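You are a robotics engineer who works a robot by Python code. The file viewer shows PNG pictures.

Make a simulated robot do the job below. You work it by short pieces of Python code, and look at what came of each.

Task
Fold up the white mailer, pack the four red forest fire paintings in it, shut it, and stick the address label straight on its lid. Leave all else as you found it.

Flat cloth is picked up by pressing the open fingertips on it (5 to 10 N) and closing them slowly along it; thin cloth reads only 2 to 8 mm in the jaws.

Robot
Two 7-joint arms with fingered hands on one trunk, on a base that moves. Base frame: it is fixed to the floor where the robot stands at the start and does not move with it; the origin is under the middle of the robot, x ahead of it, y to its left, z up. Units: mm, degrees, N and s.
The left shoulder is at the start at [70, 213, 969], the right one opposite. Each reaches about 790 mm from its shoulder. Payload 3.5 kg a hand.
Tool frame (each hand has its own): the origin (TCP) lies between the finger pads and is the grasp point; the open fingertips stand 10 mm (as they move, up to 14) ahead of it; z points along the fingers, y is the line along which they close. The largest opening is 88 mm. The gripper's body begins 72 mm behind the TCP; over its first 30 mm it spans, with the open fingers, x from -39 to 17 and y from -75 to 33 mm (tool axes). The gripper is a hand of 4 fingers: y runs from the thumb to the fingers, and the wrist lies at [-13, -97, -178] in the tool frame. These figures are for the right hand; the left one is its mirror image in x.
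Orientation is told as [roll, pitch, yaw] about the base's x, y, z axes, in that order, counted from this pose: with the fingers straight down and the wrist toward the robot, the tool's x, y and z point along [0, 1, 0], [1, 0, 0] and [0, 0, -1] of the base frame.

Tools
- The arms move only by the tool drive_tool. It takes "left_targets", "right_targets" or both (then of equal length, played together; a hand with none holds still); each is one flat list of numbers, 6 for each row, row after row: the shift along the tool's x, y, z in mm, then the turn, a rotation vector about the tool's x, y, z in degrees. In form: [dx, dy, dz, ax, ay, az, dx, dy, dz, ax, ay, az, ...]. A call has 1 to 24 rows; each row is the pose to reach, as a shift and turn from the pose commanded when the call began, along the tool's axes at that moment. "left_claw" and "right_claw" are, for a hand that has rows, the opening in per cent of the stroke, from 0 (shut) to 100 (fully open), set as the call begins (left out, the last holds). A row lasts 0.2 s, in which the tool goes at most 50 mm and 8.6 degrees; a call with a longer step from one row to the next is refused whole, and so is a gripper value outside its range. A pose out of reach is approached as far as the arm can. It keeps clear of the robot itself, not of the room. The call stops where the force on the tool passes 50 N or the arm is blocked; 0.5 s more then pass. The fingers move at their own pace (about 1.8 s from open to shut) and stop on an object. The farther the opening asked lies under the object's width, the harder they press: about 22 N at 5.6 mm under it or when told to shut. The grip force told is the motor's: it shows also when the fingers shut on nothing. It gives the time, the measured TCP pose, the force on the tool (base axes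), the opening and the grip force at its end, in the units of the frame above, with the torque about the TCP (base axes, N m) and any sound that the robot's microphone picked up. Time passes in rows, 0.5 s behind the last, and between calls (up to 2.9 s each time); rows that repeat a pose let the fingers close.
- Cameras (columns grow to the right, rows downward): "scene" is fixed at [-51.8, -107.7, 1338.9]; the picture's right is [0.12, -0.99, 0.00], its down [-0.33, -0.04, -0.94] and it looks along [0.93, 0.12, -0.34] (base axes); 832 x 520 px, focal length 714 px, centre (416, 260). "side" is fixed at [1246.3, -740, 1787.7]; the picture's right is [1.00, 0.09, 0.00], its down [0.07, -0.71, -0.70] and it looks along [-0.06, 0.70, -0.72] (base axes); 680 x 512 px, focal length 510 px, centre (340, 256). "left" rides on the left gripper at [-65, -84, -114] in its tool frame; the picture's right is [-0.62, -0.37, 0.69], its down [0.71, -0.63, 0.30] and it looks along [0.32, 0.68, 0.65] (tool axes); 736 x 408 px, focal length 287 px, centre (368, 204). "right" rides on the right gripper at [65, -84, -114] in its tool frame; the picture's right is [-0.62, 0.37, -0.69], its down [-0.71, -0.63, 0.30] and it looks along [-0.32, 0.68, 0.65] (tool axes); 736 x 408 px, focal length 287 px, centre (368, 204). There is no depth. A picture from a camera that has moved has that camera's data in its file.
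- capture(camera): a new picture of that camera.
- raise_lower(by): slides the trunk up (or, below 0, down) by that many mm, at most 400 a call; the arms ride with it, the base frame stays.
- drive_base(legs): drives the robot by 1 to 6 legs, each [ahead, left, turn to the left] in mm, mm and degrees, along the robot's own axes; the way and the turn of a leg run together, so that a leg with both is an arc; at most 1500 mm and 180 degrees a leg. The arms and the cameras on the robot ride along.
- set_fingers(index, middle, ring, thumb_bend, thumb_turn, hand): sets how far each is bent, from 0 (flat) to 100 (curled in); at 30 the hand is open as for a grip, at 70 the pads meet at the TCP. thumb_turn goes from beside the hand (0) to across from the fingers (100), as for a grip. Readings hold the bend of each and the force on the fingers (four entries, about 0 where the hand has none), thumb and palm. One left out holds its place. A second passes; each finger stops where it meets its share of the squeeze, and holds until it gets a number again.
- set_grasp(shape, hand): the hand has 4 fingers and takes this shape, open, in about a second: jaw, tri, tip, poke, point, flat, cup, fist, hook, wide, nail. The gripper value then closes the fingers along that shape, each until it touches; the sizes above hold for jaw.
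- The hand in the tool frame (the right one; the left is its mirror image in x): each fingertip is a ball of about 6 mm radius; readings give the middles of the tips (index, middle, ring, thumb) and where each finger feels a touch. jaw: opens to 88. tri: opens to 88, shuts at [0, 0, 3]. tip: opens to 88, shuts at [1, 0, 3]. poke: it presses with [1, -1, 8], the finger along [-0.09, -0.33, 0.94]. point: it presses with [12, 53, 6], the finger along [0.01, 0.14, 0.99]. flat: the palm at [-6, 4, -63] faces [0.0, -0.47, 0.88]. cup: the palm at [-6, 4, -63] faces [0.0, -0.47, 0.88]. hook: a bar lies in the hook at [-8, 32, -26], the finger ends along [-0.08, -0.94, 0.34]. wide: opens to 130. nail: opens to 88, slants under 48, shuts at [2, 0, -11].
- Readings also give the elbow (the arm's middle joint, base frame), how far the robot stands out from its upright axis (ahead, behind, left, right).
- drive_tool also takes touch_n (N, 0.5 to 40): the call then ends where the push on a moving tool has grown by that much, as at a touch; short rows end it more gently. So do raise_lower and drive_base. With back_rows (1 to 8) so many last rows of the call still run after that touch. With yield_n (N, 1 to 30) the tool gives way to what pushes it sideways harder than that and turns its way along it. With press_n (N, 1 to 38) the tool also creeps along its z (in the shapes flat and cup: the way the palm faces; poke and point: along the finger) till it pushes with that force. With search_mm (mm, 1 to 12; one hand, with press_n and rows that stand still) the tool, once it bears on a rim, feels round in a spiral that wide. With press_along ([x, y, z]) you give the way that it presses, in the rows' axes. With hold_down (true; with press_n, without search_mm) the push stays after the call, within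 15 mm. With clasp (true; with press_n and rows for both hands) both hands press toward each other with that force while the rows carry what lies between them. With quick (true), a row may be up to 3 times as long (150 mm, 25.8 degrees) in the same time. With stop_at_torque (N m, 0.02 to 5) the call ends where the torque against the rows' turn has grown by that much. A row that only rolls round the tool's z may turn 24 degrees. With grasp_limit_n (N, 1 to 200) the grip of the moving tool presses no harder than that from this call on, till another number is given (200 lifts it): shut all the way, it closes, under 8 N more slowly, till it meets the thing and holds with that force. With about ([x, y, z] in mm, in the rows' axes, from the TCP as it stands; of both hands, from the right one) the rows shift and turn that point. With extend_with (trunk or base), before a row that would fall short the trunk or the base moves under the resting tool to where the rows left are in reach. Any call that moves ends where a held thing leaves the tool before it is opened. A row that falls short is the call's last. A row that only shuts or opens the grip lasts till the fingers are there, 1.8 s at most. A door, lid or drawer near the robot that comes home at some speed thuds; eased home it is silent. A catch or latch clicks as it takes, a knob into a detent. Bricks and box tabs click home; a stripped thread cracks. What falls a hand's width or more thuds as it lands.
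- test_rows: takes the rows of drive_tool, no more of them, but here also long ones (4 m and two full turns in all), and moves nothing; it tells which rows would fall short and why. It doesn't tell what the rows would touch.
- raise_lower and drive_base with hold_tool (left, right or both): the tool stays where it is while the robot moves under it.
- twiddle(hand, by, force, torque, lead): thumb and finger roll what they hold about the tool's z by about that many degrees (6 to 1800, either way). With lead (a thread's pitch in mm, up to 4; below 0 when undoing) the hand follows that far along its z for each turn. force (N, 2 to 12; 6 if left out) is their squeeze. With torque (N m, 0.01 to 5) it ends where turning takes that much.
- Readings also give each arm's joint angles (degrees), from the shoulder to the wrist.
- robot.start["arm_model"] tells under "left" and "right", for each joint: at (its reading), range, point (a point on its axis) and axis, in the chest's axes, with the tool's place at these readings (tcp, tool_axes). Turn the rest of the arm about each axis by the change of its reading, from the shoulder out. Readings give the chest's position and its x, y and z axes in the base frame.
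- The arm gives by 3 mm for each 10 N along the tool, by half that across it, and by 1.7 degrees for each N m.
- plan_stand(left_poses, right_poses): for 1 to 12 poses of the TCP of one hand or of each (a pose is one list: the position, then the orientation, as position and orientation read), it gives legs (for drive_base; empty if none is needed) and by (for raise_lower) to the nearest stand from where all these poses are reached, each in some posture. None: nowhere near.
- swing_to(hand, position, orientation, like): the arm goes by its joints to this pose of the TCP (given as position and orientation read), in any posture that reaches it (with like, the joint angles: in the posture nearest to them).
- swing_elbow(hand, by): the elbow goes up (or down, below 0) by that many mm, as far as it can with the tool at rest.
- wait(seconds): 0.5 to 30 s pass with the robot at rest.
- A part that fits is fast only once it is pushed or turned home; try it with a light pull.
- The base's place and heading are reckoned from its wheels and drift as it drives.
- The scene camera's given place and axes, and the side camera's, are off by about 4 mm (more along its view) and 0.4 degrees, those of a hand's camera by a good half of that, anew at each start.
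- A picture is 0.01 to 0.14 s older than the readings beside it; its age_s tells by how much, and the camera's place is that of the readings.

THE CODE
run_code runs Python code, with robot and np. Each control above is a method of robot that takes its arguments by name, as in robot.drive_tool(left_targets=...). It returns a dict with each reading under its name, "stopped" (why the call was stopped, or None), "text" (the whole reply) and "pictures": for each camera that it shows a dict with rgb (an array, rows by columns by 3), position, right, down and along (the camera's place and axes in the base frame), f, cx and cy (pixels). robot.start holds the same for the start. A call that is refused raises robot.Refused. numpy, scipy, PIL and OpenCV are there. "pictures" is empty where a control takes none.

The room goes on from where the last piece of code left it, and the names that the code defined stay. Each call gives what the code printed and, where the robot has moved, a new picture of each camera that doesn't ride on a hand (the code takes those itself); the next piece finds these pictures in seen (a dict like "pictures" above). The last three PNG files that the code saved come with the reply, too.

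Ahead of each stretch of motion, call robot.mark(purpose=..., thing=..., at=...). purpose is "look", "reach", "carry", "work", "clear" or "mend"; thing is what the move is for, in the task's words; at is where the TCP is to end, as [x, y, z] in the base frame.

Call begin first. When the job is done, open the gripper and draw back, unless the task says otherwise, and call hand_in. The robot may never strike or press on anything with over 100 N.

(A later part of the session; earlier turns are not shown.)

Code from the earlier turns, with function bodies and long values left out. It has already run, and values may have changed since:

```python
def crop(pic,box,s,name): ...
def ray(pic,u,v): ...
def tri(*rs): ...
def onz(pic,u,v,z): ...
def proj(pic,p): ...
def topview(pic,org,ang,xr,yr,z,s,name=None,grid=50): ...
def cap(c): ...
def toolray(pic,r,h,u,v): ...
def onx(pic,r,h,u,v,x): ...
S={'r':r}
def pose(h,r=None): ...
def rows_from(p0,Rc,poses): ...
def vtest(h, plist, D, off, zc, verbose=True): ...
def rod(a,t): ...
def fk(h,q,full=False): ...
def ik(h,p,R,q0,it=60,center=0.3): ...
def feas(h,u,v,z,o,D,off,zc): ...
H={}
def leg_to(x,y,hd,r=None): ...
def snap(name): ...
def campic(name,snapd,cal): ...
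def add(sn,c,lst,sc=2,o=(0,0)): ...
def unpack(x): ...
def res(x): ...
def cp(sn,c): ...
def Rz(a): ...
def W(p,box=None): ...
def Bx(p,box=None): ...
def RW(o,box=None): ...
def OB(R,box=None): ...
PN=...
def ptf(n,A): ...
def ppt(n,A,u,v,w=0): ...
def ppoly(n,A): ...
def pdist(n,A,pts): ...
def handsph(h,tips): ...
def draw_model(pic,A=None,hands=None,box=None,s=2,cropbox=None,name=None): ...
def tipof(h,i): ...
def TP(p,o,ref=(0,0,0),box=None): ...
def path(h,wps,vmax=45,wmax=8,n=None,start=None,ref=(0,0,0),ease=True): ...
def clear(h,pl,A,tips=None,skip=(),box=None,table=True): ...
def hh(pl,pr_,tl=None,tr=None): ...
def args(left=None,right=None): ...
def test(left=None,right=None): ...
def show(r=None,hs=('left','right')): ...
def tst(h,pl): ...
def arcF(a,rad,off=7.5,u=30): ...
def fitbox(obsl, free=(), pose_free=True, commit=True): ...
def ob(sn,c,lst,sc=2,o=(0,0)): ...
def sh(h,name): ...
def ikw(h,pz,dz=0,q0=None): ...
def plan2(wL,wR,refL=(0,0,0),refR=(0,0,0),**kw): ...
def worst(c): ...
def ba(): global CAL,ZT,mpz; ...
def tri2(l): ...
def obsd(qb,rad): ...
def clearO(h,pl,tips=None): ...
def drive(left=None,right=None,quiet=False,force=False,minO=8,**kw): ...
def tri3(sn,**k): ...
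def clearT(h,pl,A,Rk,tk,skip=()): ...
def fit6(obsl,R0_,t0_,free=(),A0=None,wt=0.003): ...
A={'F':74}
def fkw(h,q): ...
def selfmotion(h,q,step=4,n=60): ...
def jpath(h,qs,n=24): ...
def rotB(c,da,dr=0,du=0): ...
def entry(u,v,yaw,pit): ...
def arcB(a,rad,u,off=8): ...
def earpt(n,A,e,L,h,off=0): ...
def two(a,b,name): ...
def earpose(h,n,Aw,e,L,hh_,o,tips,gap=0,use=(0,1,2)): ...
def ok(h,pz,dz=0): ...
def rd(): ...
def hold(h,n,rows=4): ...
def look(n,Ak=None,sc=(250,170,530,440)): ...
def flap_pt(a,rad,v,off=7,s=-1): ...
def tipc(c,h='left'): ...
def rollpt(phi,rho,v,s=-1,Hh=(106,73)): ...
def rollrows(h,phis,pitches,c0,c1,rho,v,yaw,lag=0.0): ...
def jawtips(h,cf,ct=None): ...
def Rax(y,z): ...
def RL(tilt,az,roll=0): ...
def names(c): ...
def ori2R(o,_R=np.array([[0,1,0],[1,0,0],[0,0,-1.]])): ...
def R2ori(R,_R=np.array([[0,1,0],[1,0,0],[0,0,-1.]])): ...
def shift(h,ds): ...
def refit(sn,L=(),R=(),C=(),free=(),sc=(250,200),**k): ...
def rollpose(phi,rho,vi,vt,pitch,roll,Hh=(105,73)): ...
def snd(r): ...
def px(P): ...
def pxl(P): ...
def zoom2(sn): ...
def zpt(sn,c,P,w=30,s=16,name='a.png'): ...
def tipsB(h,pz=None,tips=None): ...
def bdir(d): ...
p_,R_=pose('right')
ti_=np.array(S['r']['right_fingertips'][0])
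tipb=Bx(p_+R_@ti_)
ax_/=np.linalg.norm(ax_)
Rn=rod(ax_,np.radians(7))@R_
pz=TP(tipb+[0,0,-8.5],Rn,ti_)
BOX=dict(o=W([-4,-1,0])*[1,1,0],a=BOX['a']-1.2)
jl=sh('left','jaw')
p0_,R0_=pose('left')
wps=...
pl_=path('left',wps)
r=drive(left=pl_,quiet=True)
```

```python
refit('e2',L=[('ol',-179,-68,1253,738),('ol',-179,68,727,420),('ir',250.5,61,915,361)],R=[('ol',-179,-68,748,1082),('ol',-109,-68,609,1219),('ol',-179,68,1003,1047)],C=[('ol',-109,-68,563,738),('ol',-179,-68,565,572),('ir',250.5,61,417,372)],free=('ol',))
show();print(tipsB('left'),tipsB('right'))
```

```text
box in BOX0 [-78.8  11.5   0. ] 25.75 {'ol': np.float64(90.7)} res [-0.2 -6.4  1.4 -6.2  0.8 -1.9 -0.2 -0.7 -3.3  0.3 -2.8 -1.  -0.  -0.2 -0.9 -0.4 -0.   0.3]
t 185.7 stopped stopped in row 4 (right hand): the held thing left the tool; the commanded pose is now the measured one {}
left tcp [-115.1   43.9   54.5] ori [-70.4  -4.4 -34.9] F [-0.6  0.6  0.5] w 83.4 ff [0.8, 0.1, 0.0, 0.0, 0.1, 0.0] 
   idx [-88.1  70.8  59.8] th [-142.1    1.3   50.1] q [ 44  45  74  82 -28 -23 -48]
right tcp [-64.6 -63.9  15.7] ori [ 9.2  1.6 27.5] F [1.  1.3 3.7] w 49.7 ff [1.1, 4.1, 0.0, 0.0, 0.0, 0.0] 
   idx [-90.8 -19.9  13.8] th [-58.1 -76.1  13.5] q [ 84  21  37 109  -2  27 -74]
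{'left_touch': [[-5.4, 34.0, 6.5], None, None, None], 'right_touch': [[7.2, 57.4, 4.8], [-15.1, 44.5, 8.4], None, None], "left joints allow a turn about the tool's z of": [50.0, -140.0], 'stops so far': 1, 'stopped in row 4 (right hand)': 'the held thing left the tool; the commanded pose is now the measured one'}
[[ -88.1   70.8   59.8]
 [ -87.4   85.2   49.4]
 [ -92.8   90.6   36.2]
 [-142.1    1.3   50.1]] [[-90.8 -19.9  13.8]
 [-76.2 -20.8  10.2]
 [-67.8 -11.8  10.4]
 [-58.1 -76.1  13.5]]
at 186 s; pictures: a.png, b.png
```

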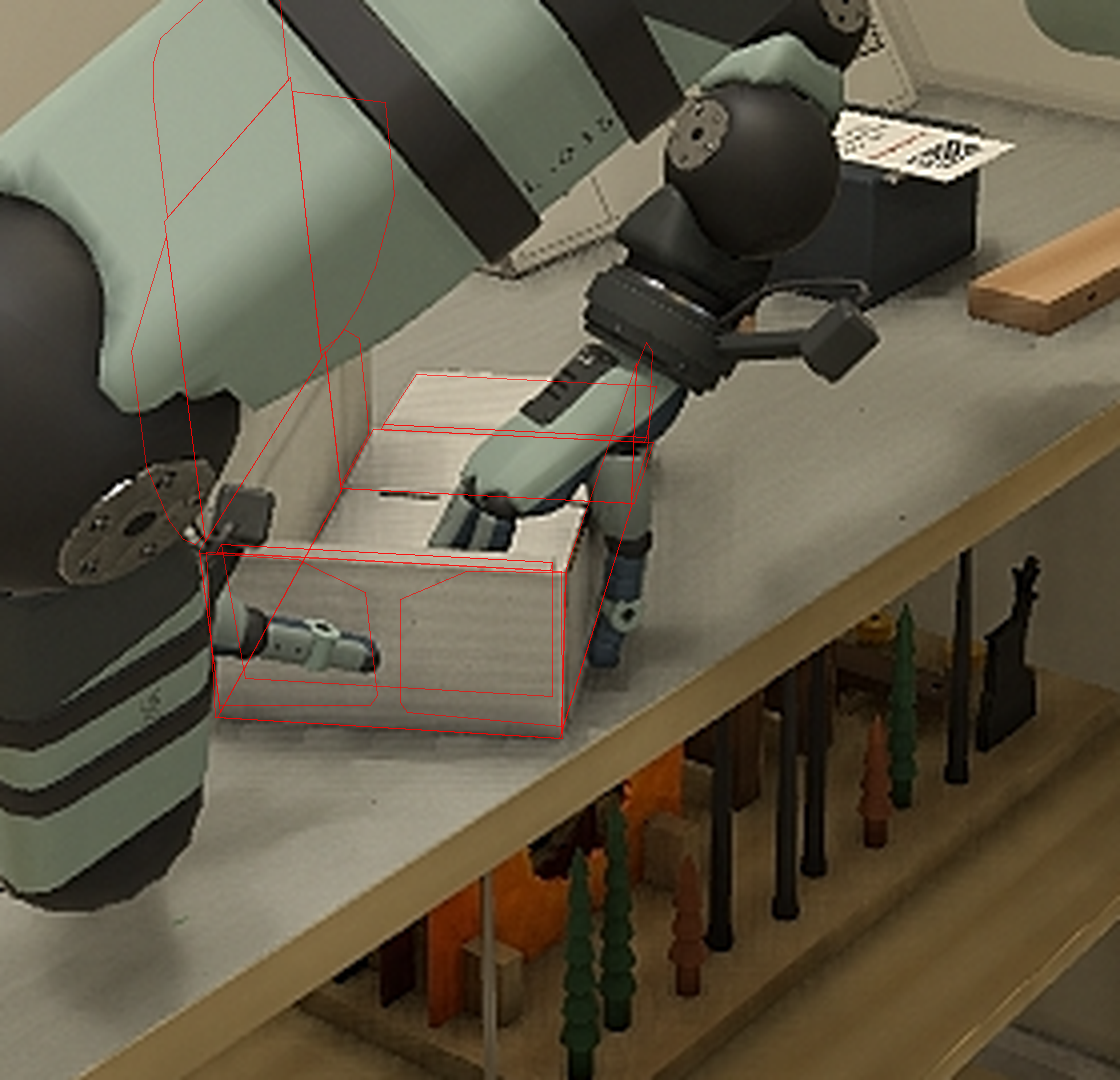

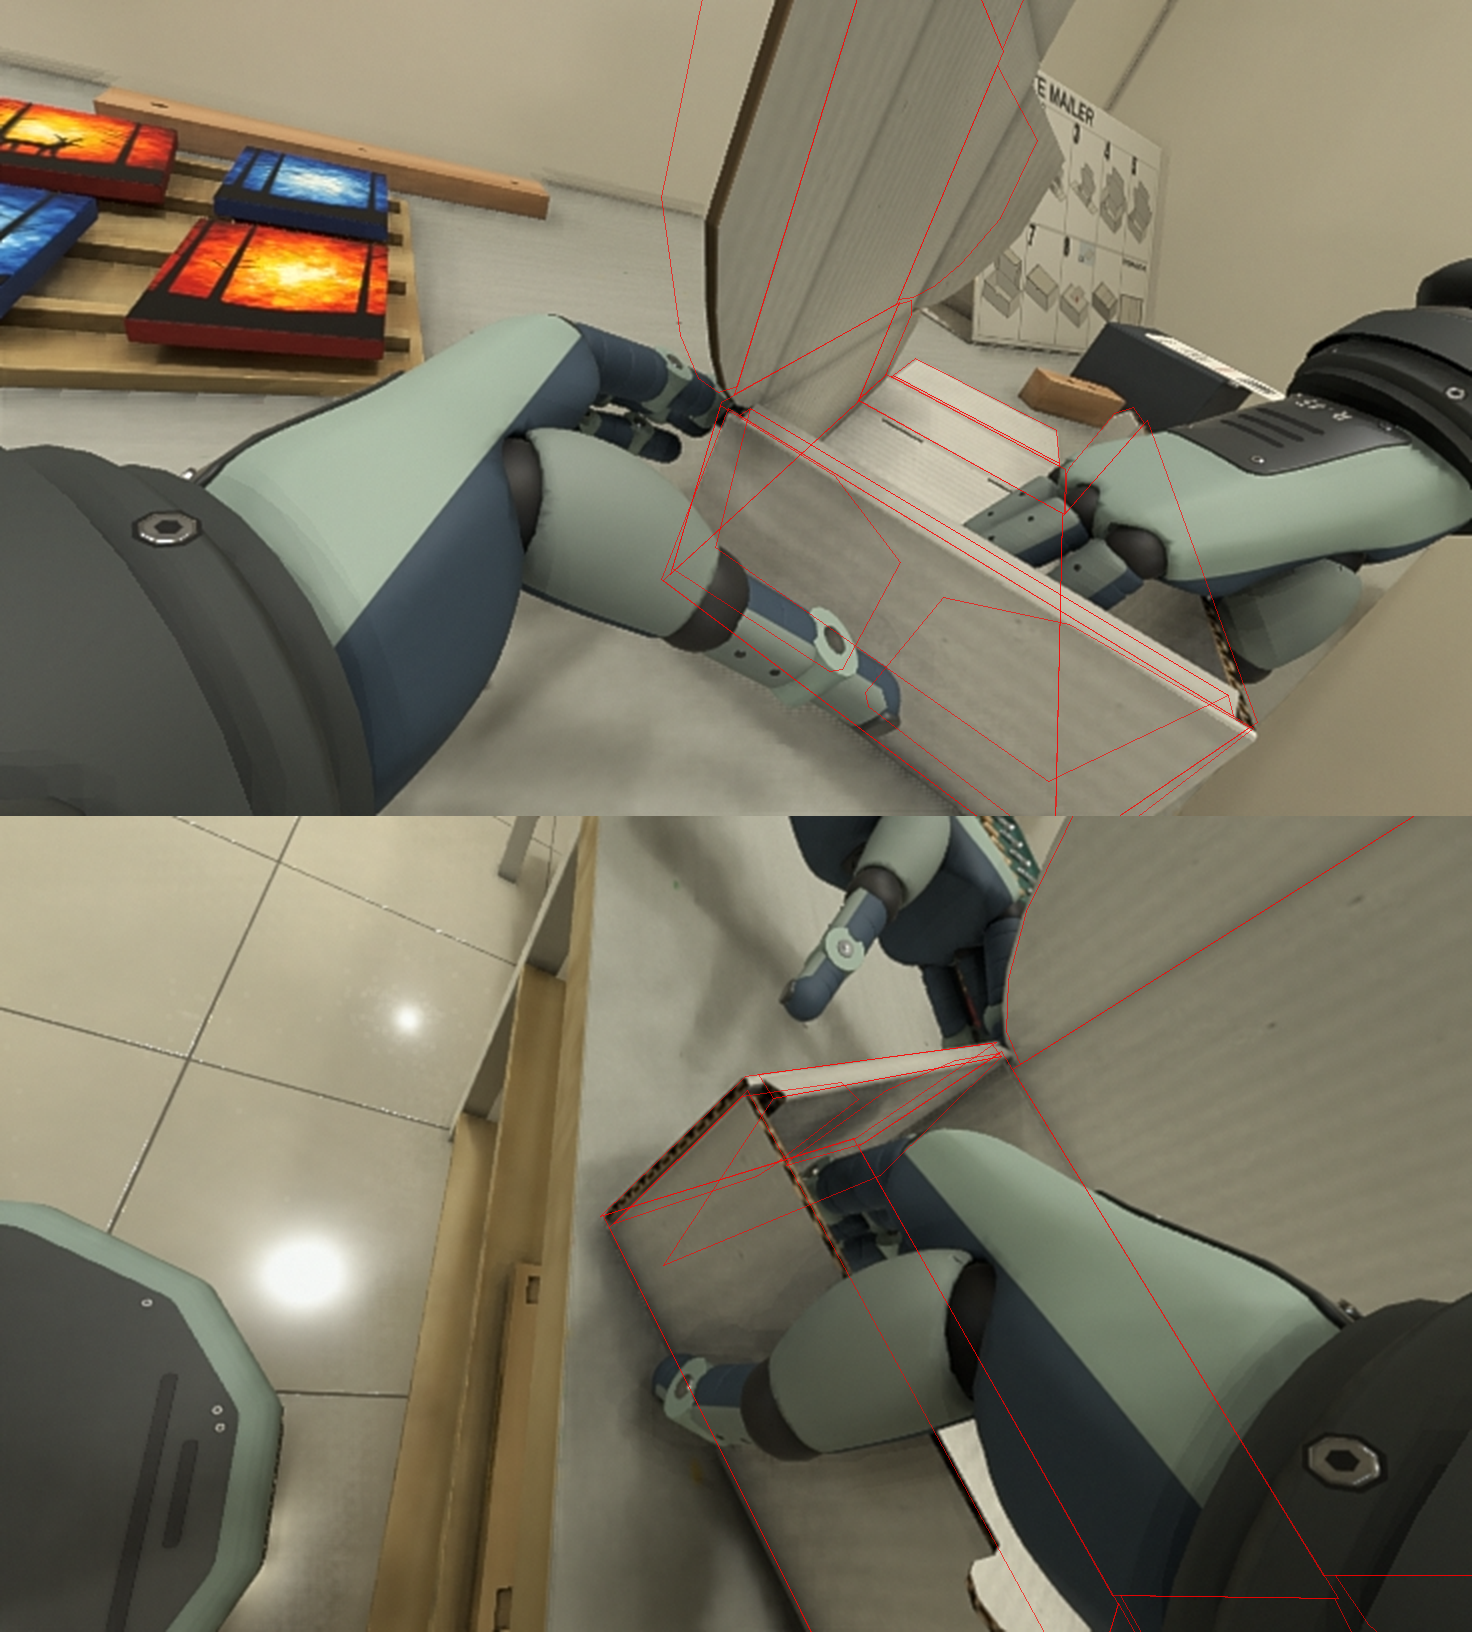

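```python
A.update(B=92,F=89,ol=90,tl=62,il=112)
p0_,R0_=pose('left');o0=OB(R0_);print(Bx(p0_),o0)
wps=[TP(Bx(p0_)+[-6,11,-2],o0),TP(Bx(p0_)+[-40,14,-3],o0),TP((-180,35,62),(-62,-10,-40)),TP((-190,2,85),(-38,-18,-62)),TP((-130,12,104),(-14,-24,-82),jl[1]),TP((-107,14,92),(-6,-25,-88),jl[1])]
pl_=path('left',wps)
print(len(pl_),clear('left',pl_,A,jl));print(clear('left',pl_,dict(A,B=85),jl));print(hh(pl_,[pose('right')]));print(min(clearO('left',pl_)))
print(robot.test_rows(**args(pl_,None))['text']);print(tipsB('left',pl_[-1],jl))
```

```text
[-115.1   43.9   54.5] [-70.4  -4.4 -34.9]
12 [(21, 'idxT', 'ol'), (27, 'idxT', 'ol'), (17, 'idxT', 'wl'), (12, 'idxT', 'wl'), (15, 'idx', 'wl'), (19, 'idx', 'wl'), (17, 'ring', 'wl'), (15, 'ring', 'wl'), (13, 'ring', 'wl'), (15, 'ring', 'wl'), (16, 'ring', 'wl'), (11, 'palm', 'wl')]
[(16, 'idxT', 'B'), (22, 'idxT', 'wl'), (16, 'idxT', 'wl'), (17, 'idx', 'wl'), (25, 'mid', 'wl'), (25, 'ring', 'wl'), (26, 'ring', 'wl'), (25, 'ring', 'wl'), (27, 'ring', 'wl'), (31, 'ring', 'wl'), (25, 'midT', 'il'), (11, 'midT', 'tl')]
[(67, 'thT', 'idx'), (99, 'thT', 'idx'), (97, 'idxT', 'idx'), (91, 'idxT', 'idx'), (86, 'idxT', 'idx'), (83, 'idxT', 'idx'), (81, 'idxT', 'idx'), (78, 'idxT', 'idx'), (74, 'idxT', 'idx'), (68, 'idxT', 'idx'), (56, 'idxT', 'idx'), (42, 'idxT', 'idx')]
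(81, 'ring', 'rack')
every row is in reach
left fingertips at the last pose, as now bent (base frame): [[910.0, 104.0, 895.0], [912.0, 117.0, 893.0], [911.0, 132.0, 894.0], [820.0, 109.0, 853.0]]
[[-108.5    1.    94.5]
 [-107.    14.    92. ]
 [-108.3   28.9   93.8]
 [-198.9    1.9   52.3]]
at 187 s; pictures: scene, side
```

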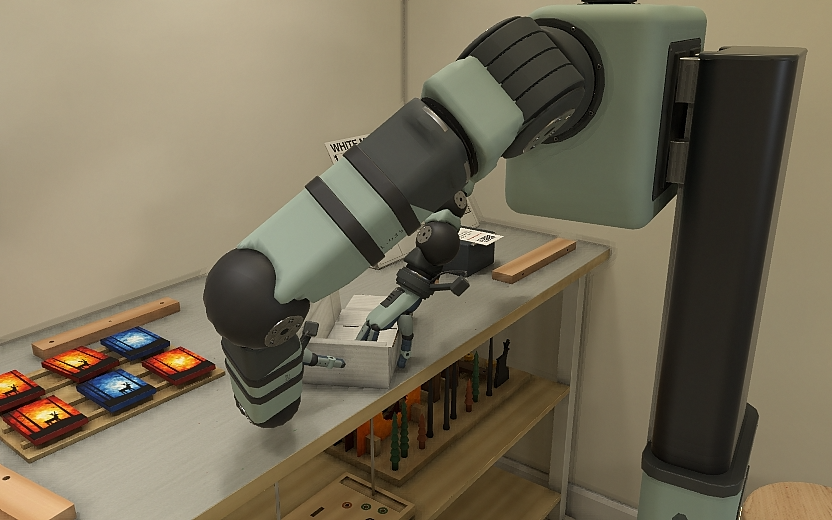

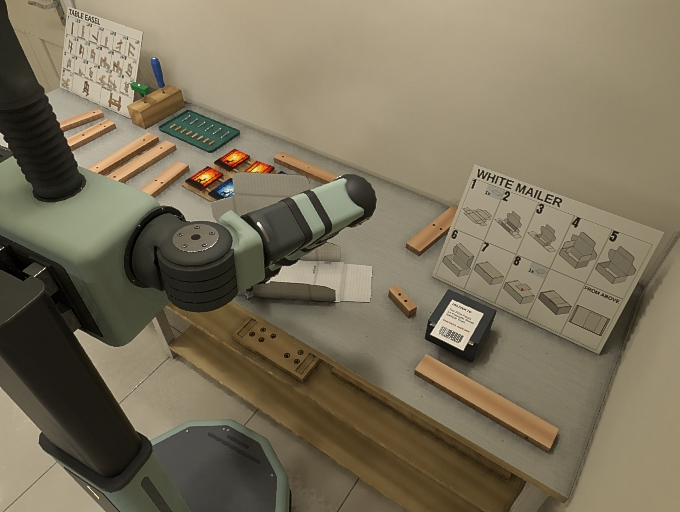

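```python
look('e3',sc=(250,200,530,470))
```

```text
at 187 s; pictures: a.png, b.png
```

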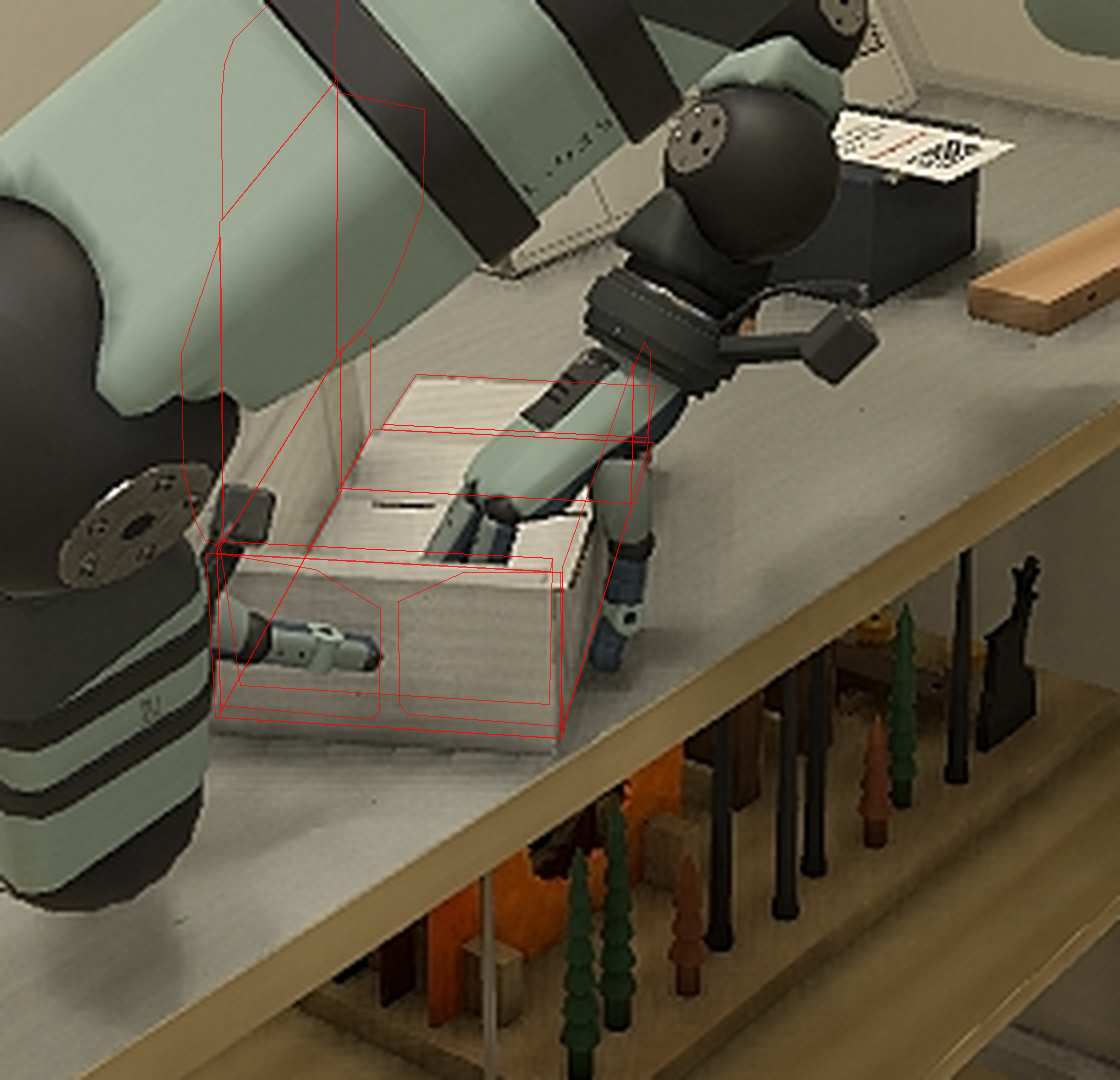

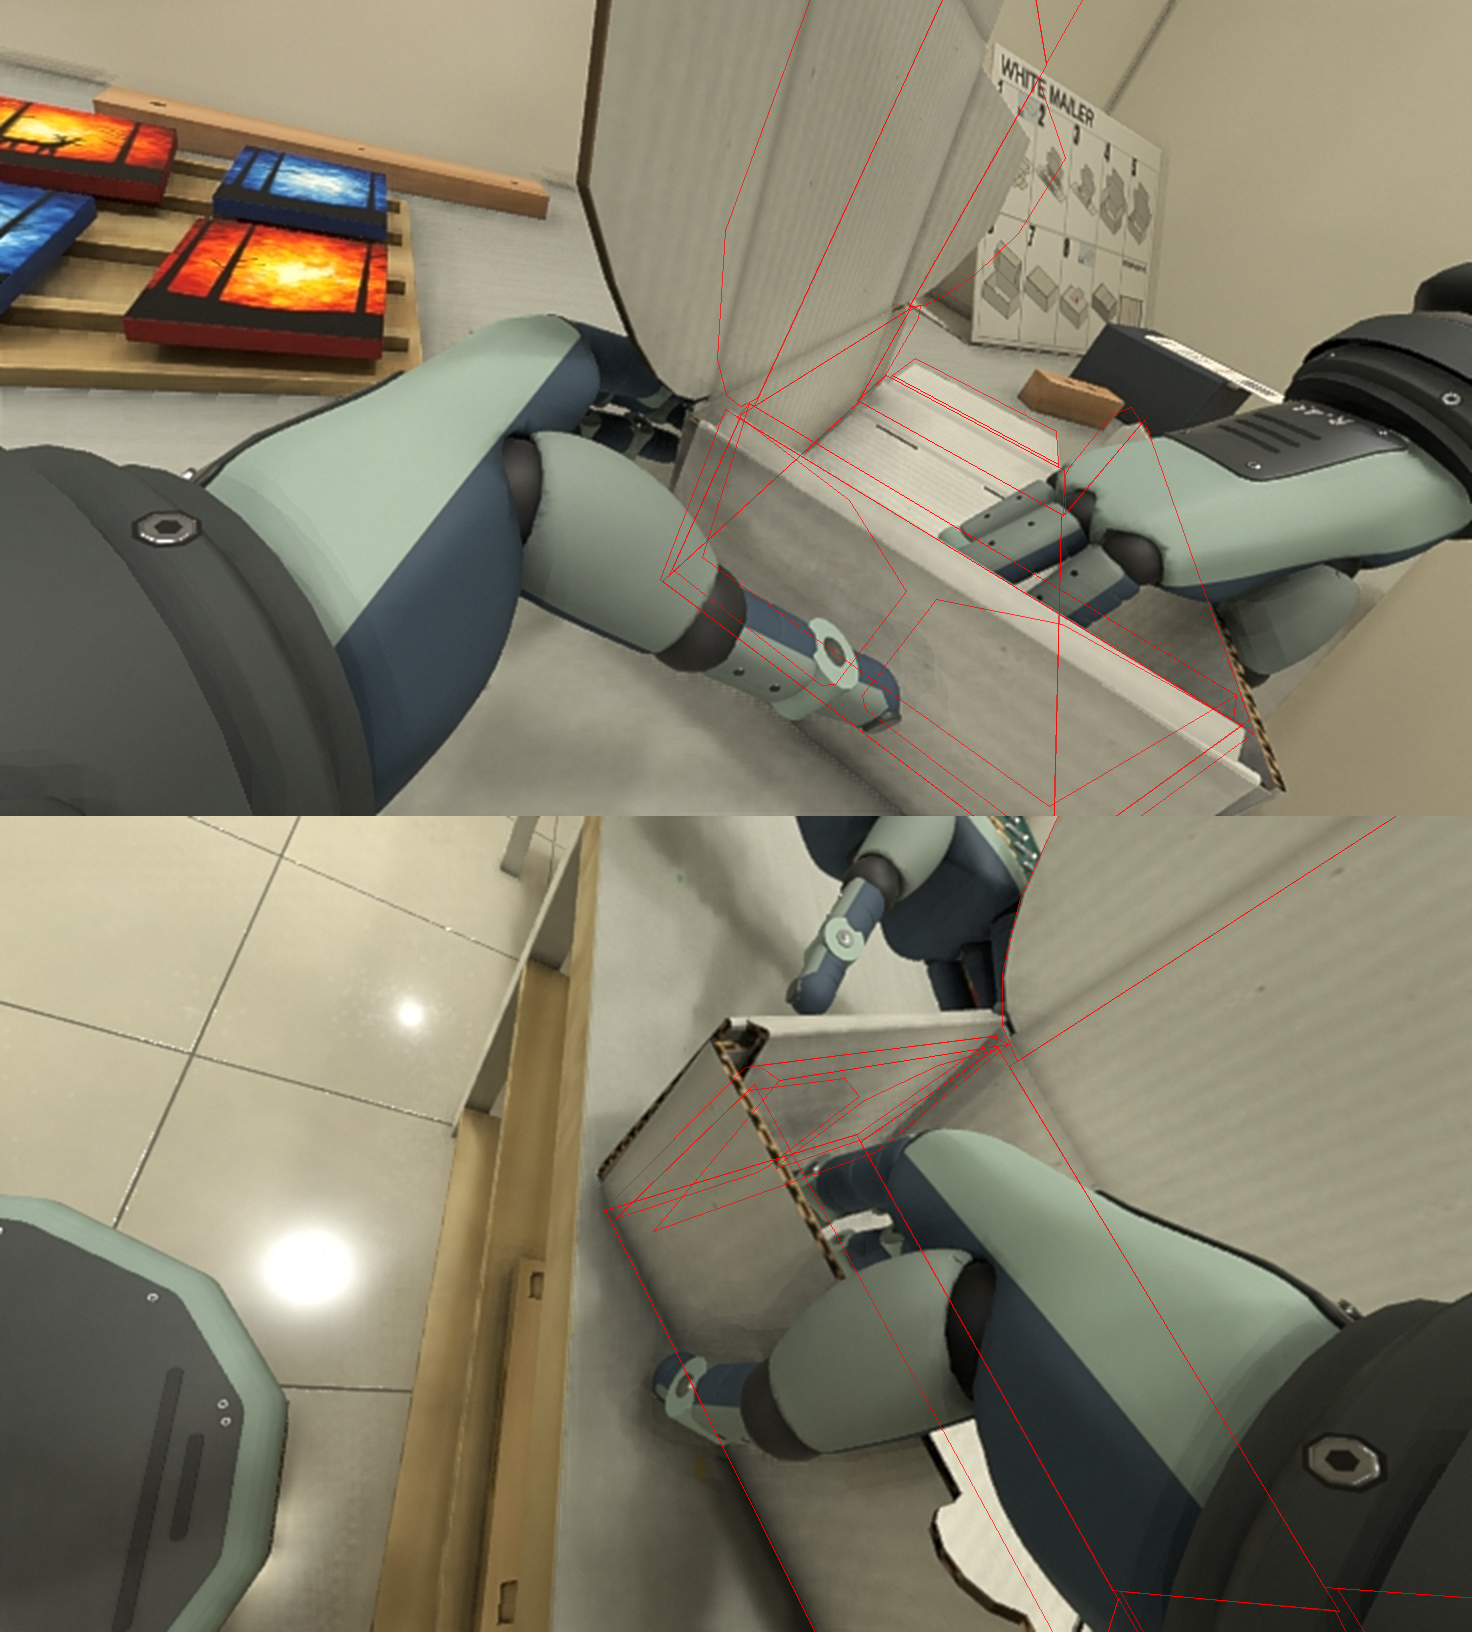

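```python
S['r']=robot.wait(seconds=0.5);H['e3']['r']=S['r']
refit('e3',L=[('ol',-179,-68,1258,785),('ol',-179,68,697,420),('ir',250.5,61,912,364),('F',-105,-137,1283,790),('wl',-158,175,580,186)],R=[('ol',-179,-68,728,1021),('ol',-109,-68,602,1172),('ol',-179,68,1000,1013)],C=[('ol',-109,-68,556,752),('ol',-179,-68,555,587),('ir',250.5,61,413,378)][:3],free=('ol','F','B'))
show();print(tipsB('left'),tipsB('right'));print(S['r']['right_bend'],PN['wl'])
```

```text
box in BOX0 [-90.5   7.1   0. ] 25.06 {'ol': np.float64(90.2), 'F': np.float64(83.5), 'B': np.float64(85.3)} res [-0.8 -6.4  0.9 -1.6  1.5 -1.   1.  -3.4 -0.6 59.8 -1.1 -1.7 -5.5  0.7 -7.1 -0.3 -1.2  0.5 -1.4 -0.2  0.7  1. ]
t 187.1 stopped None {}
left tcp [-102.8   41.3   54.7] ori [-70.5  -4.4 -34.2] F [-0.7 -0.1 -0.2] w 81.4 ff [0.1, 0.0, 0.1, 0.0, 0.0, 0.1] 
   idx [-73.2  79.6  62.6] th [-130.7   -0.4   50.2] q [ 44  45  74  82 -28 -23 -48]
right tcp [-51.5 -65.7  15.7] ori [ 9.2  1.8 28.1] F [0.3 0.  3.7] w 50.4 ff [1.1, 3.9, 0.0, 0.0, 0.4, 0.1] 
   idx [-79.5 -22.   13.6] th [-44.8 -77.8  13.5] q [ 84  21  37 109  -2  27 -74]
{'left_mean force': [0.37, -0.12, -0.06], 'right_mean force': [-0.1, -0.01, 2.14], 'right_touch': [[5.7, 58.3, 3.0], [-11.7, 48.8, 10.1], None, [-0.9, -17.8, -53.5]], 'stops so far': 1}
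[[ -73.2   79.6   62.6]
 [ -75.6   83.    49.6]
 [ -81.1   88.3   36.4]
 [-130.7   -0.4   50.2]] [[-79.5 -22.   13.6]
 [-67.4 -20.9  10. ]
 [-54.2 -11.9  10.3]
 [-44.8 -77.8  13.5]]
[28.0, 33.0, 31.0, 65.0, 100.0] ('lid', (-97, 0), (0, 1), [(-97, 139), (-110, 141), (-125, 150), (-140, 165), (-158, 194), (-158, 238), (-97, 260)])
at 187 s; pictures: scene, side, a.png, b.png
```

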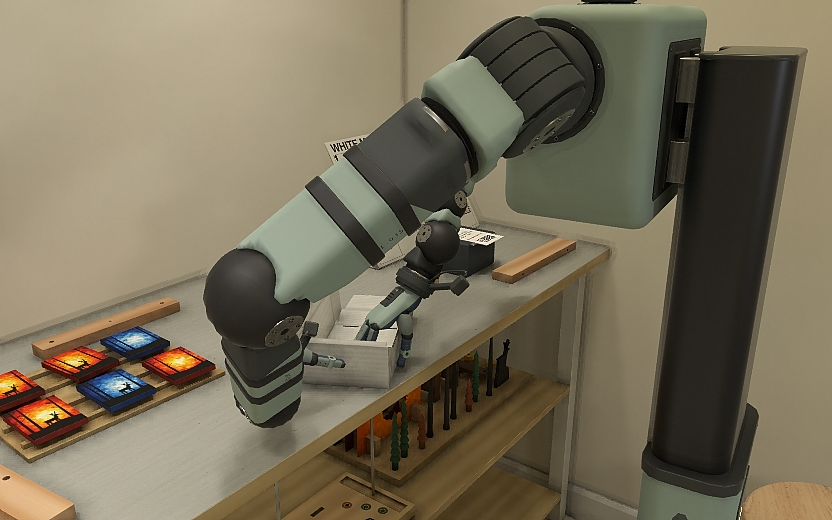

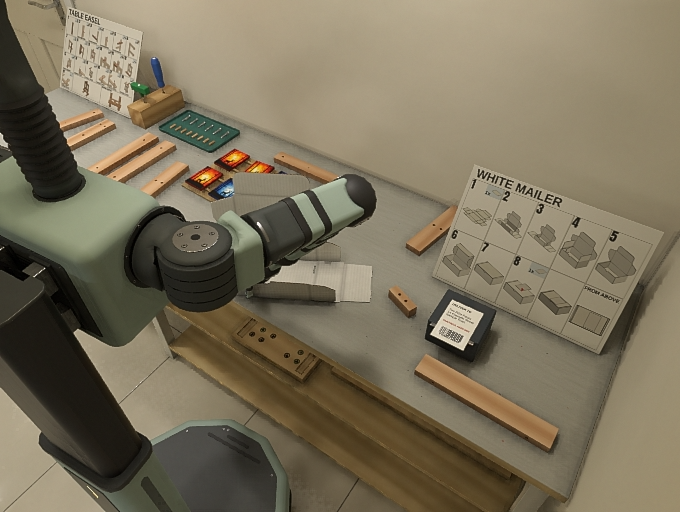

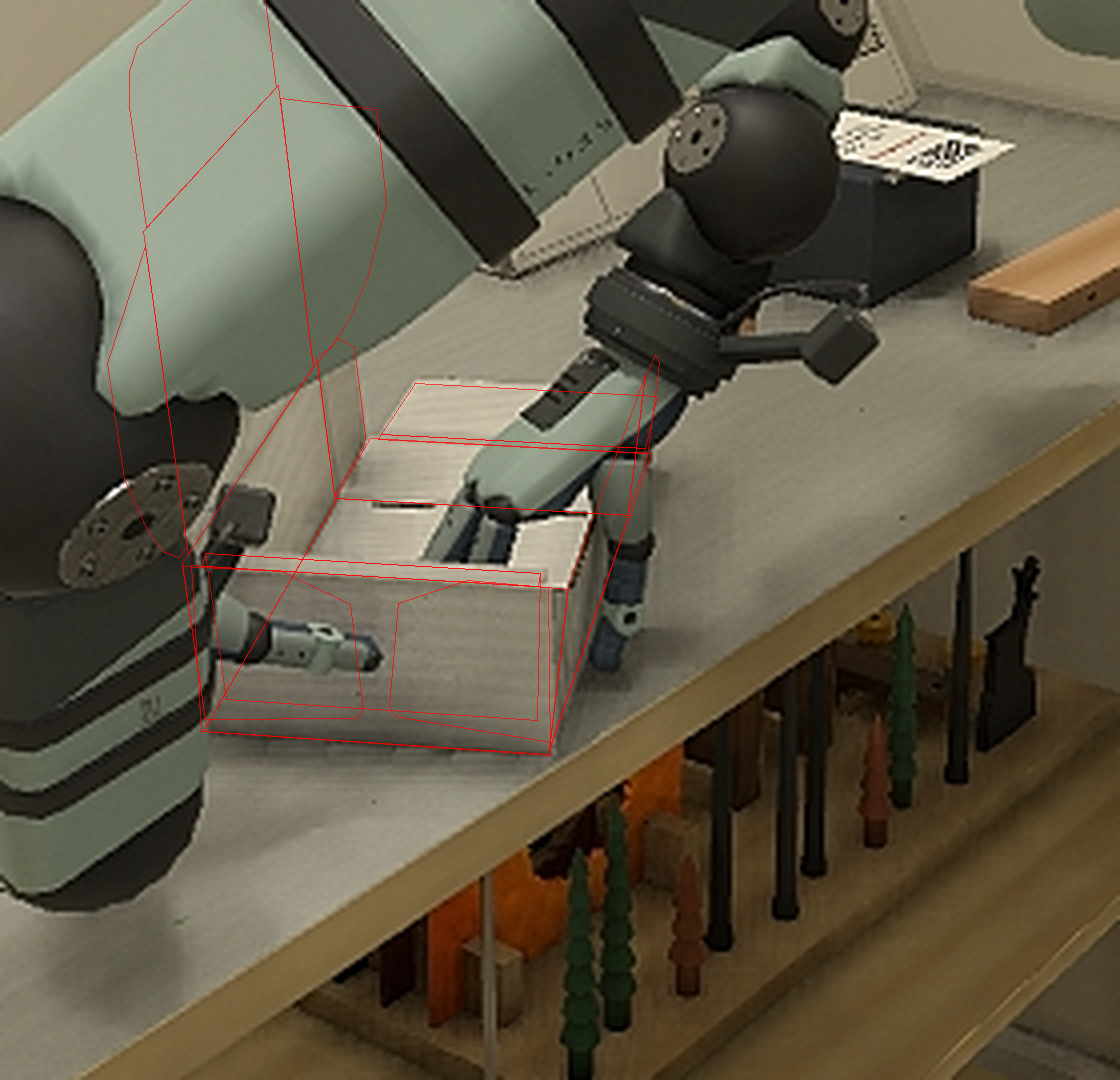

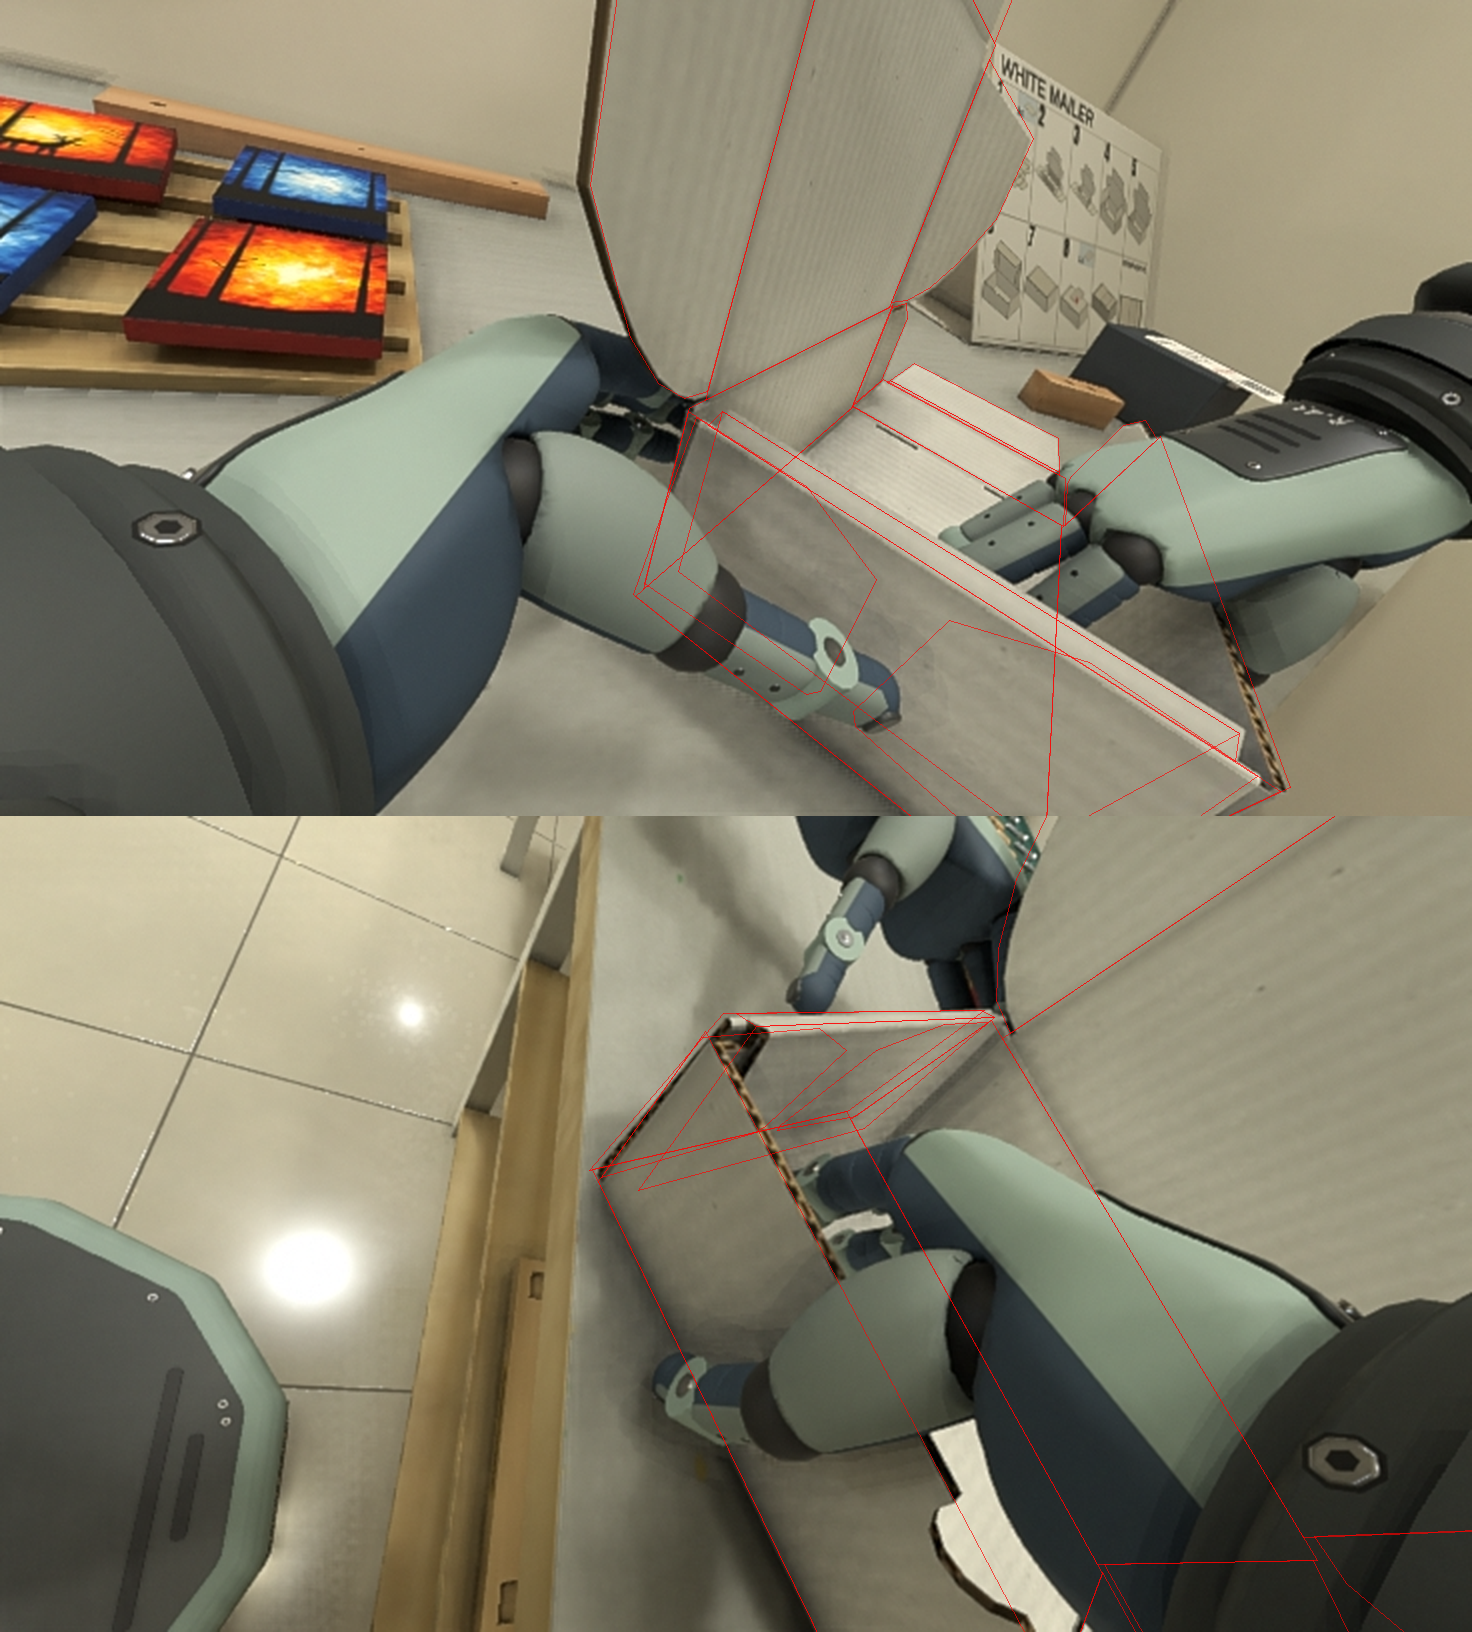

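```python
A.update(tl=60,il=104)
p0_,R0_=pose('left');o0=OB(R0_);b0=Bx(p0_)
wps=[TP(b0+[-4,9,-3],o0),TP(b0+[-48,12,-6],o0),TP((-182,38,58),(-62,-10,-40)),TP((-190,2,85),(-38,-18,-62)),TP((-130,12,104),(-14,-24,-82),jl[1]),TP((-107,14,92),(-6,-25,-88),jl[1])]
pl_=path('left',wps,vmax=35)
cc=clear('left',pl_,A,jl);print(len(pl_),cc);print(min(hh(pl_,[pose('right')])),min(clearO('left',pl_)))
assert min(cc)[0]>=5
robot.mark(purpose='reach',thing='white mailer: top of the left side wall',at=pl_[-1][0].tolist())
r=drive(left=pl_,right=shift('right',[(0,0,-2.5)]),quiet=True);show();snd(r);print(tipsB('left'),tipsB('right'))
look('e4',sc=(250,200,530,470))
```

```text
13 [(11, 'idxT', 'B'), (16, 'idxT', 'eBl'), (21, 'idxT', 'wl'), (19, 'idxT', 'wl'), (18, 'idx', 'wl'), (25, 'mid', 'wl'), (25, 'ring', 'wl'), (26, 'ring', 'wl'), (25, 'ring', 'wl'), (26, 'ring', 'wl'), (30, 'ring', 'wl'), (24, 'midT', 'tl'), (11, 'midT', 'tl')]
(51, 'idxT', 'idx') (81, 'ring', 'rack')
t 188.8 stopped stopped in row 6 (right hand): the held thing left the tool; the commanded pose is now the measured one {}
left tcp [-184.4   31.6   61.7] ori [-59.2 -11.8 -42. ] F [ 0.1 -0.3 -0.7] w 81.3 ff [0.0, 0.1, 0.0, 0.1, 0.1, 0.0] 
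   idx [-148.4   65.1   75.4] th [-217.2   -5.1   50.7] q [ 51  58  64  90 -29 -28 -62]
right tcp [-52.2 -64.6  15.7] ori [ 9.   1.3 27.9] F [ 1.2 -0.5  0.8] w 48.4 ff [0.9, 0.0, 0.1, 0.1, 0.6, 0.0] 
   idx [-80.  -22.   13.9] th [-46.4 -75.5  12.5] q [ 84  21  37 109  -2  27 -75]
{'right_touch': [[4.6, 55.7, 4.5], None, None, [-0.2, -18.0, -55.0]], "left joints allow a turn about the tool's z of": [180.0, -170.0], "right joints allow a turn about the tool's z of": [60.0, -140.0], 'stops so far': 1, 'stopped in row 6 (right hand)': 'the held thing left the tool; the commanded pose is now the measured one'}
SOUND: []
[[-148.4   65.1   75.4]
 [-153.    70.5   63.4]
 [-158.7   79.2   52.2]
 [-217.2   -5.1   50.7]] [[-80.  -22.   13.9]
 [-68.5 -19.6  10.5]
 [-55.6  -9.6   9.6]
 [-46.4 -75.5  12.5]]
at 189 s; pictures: scene, side, a.png, b.png
```

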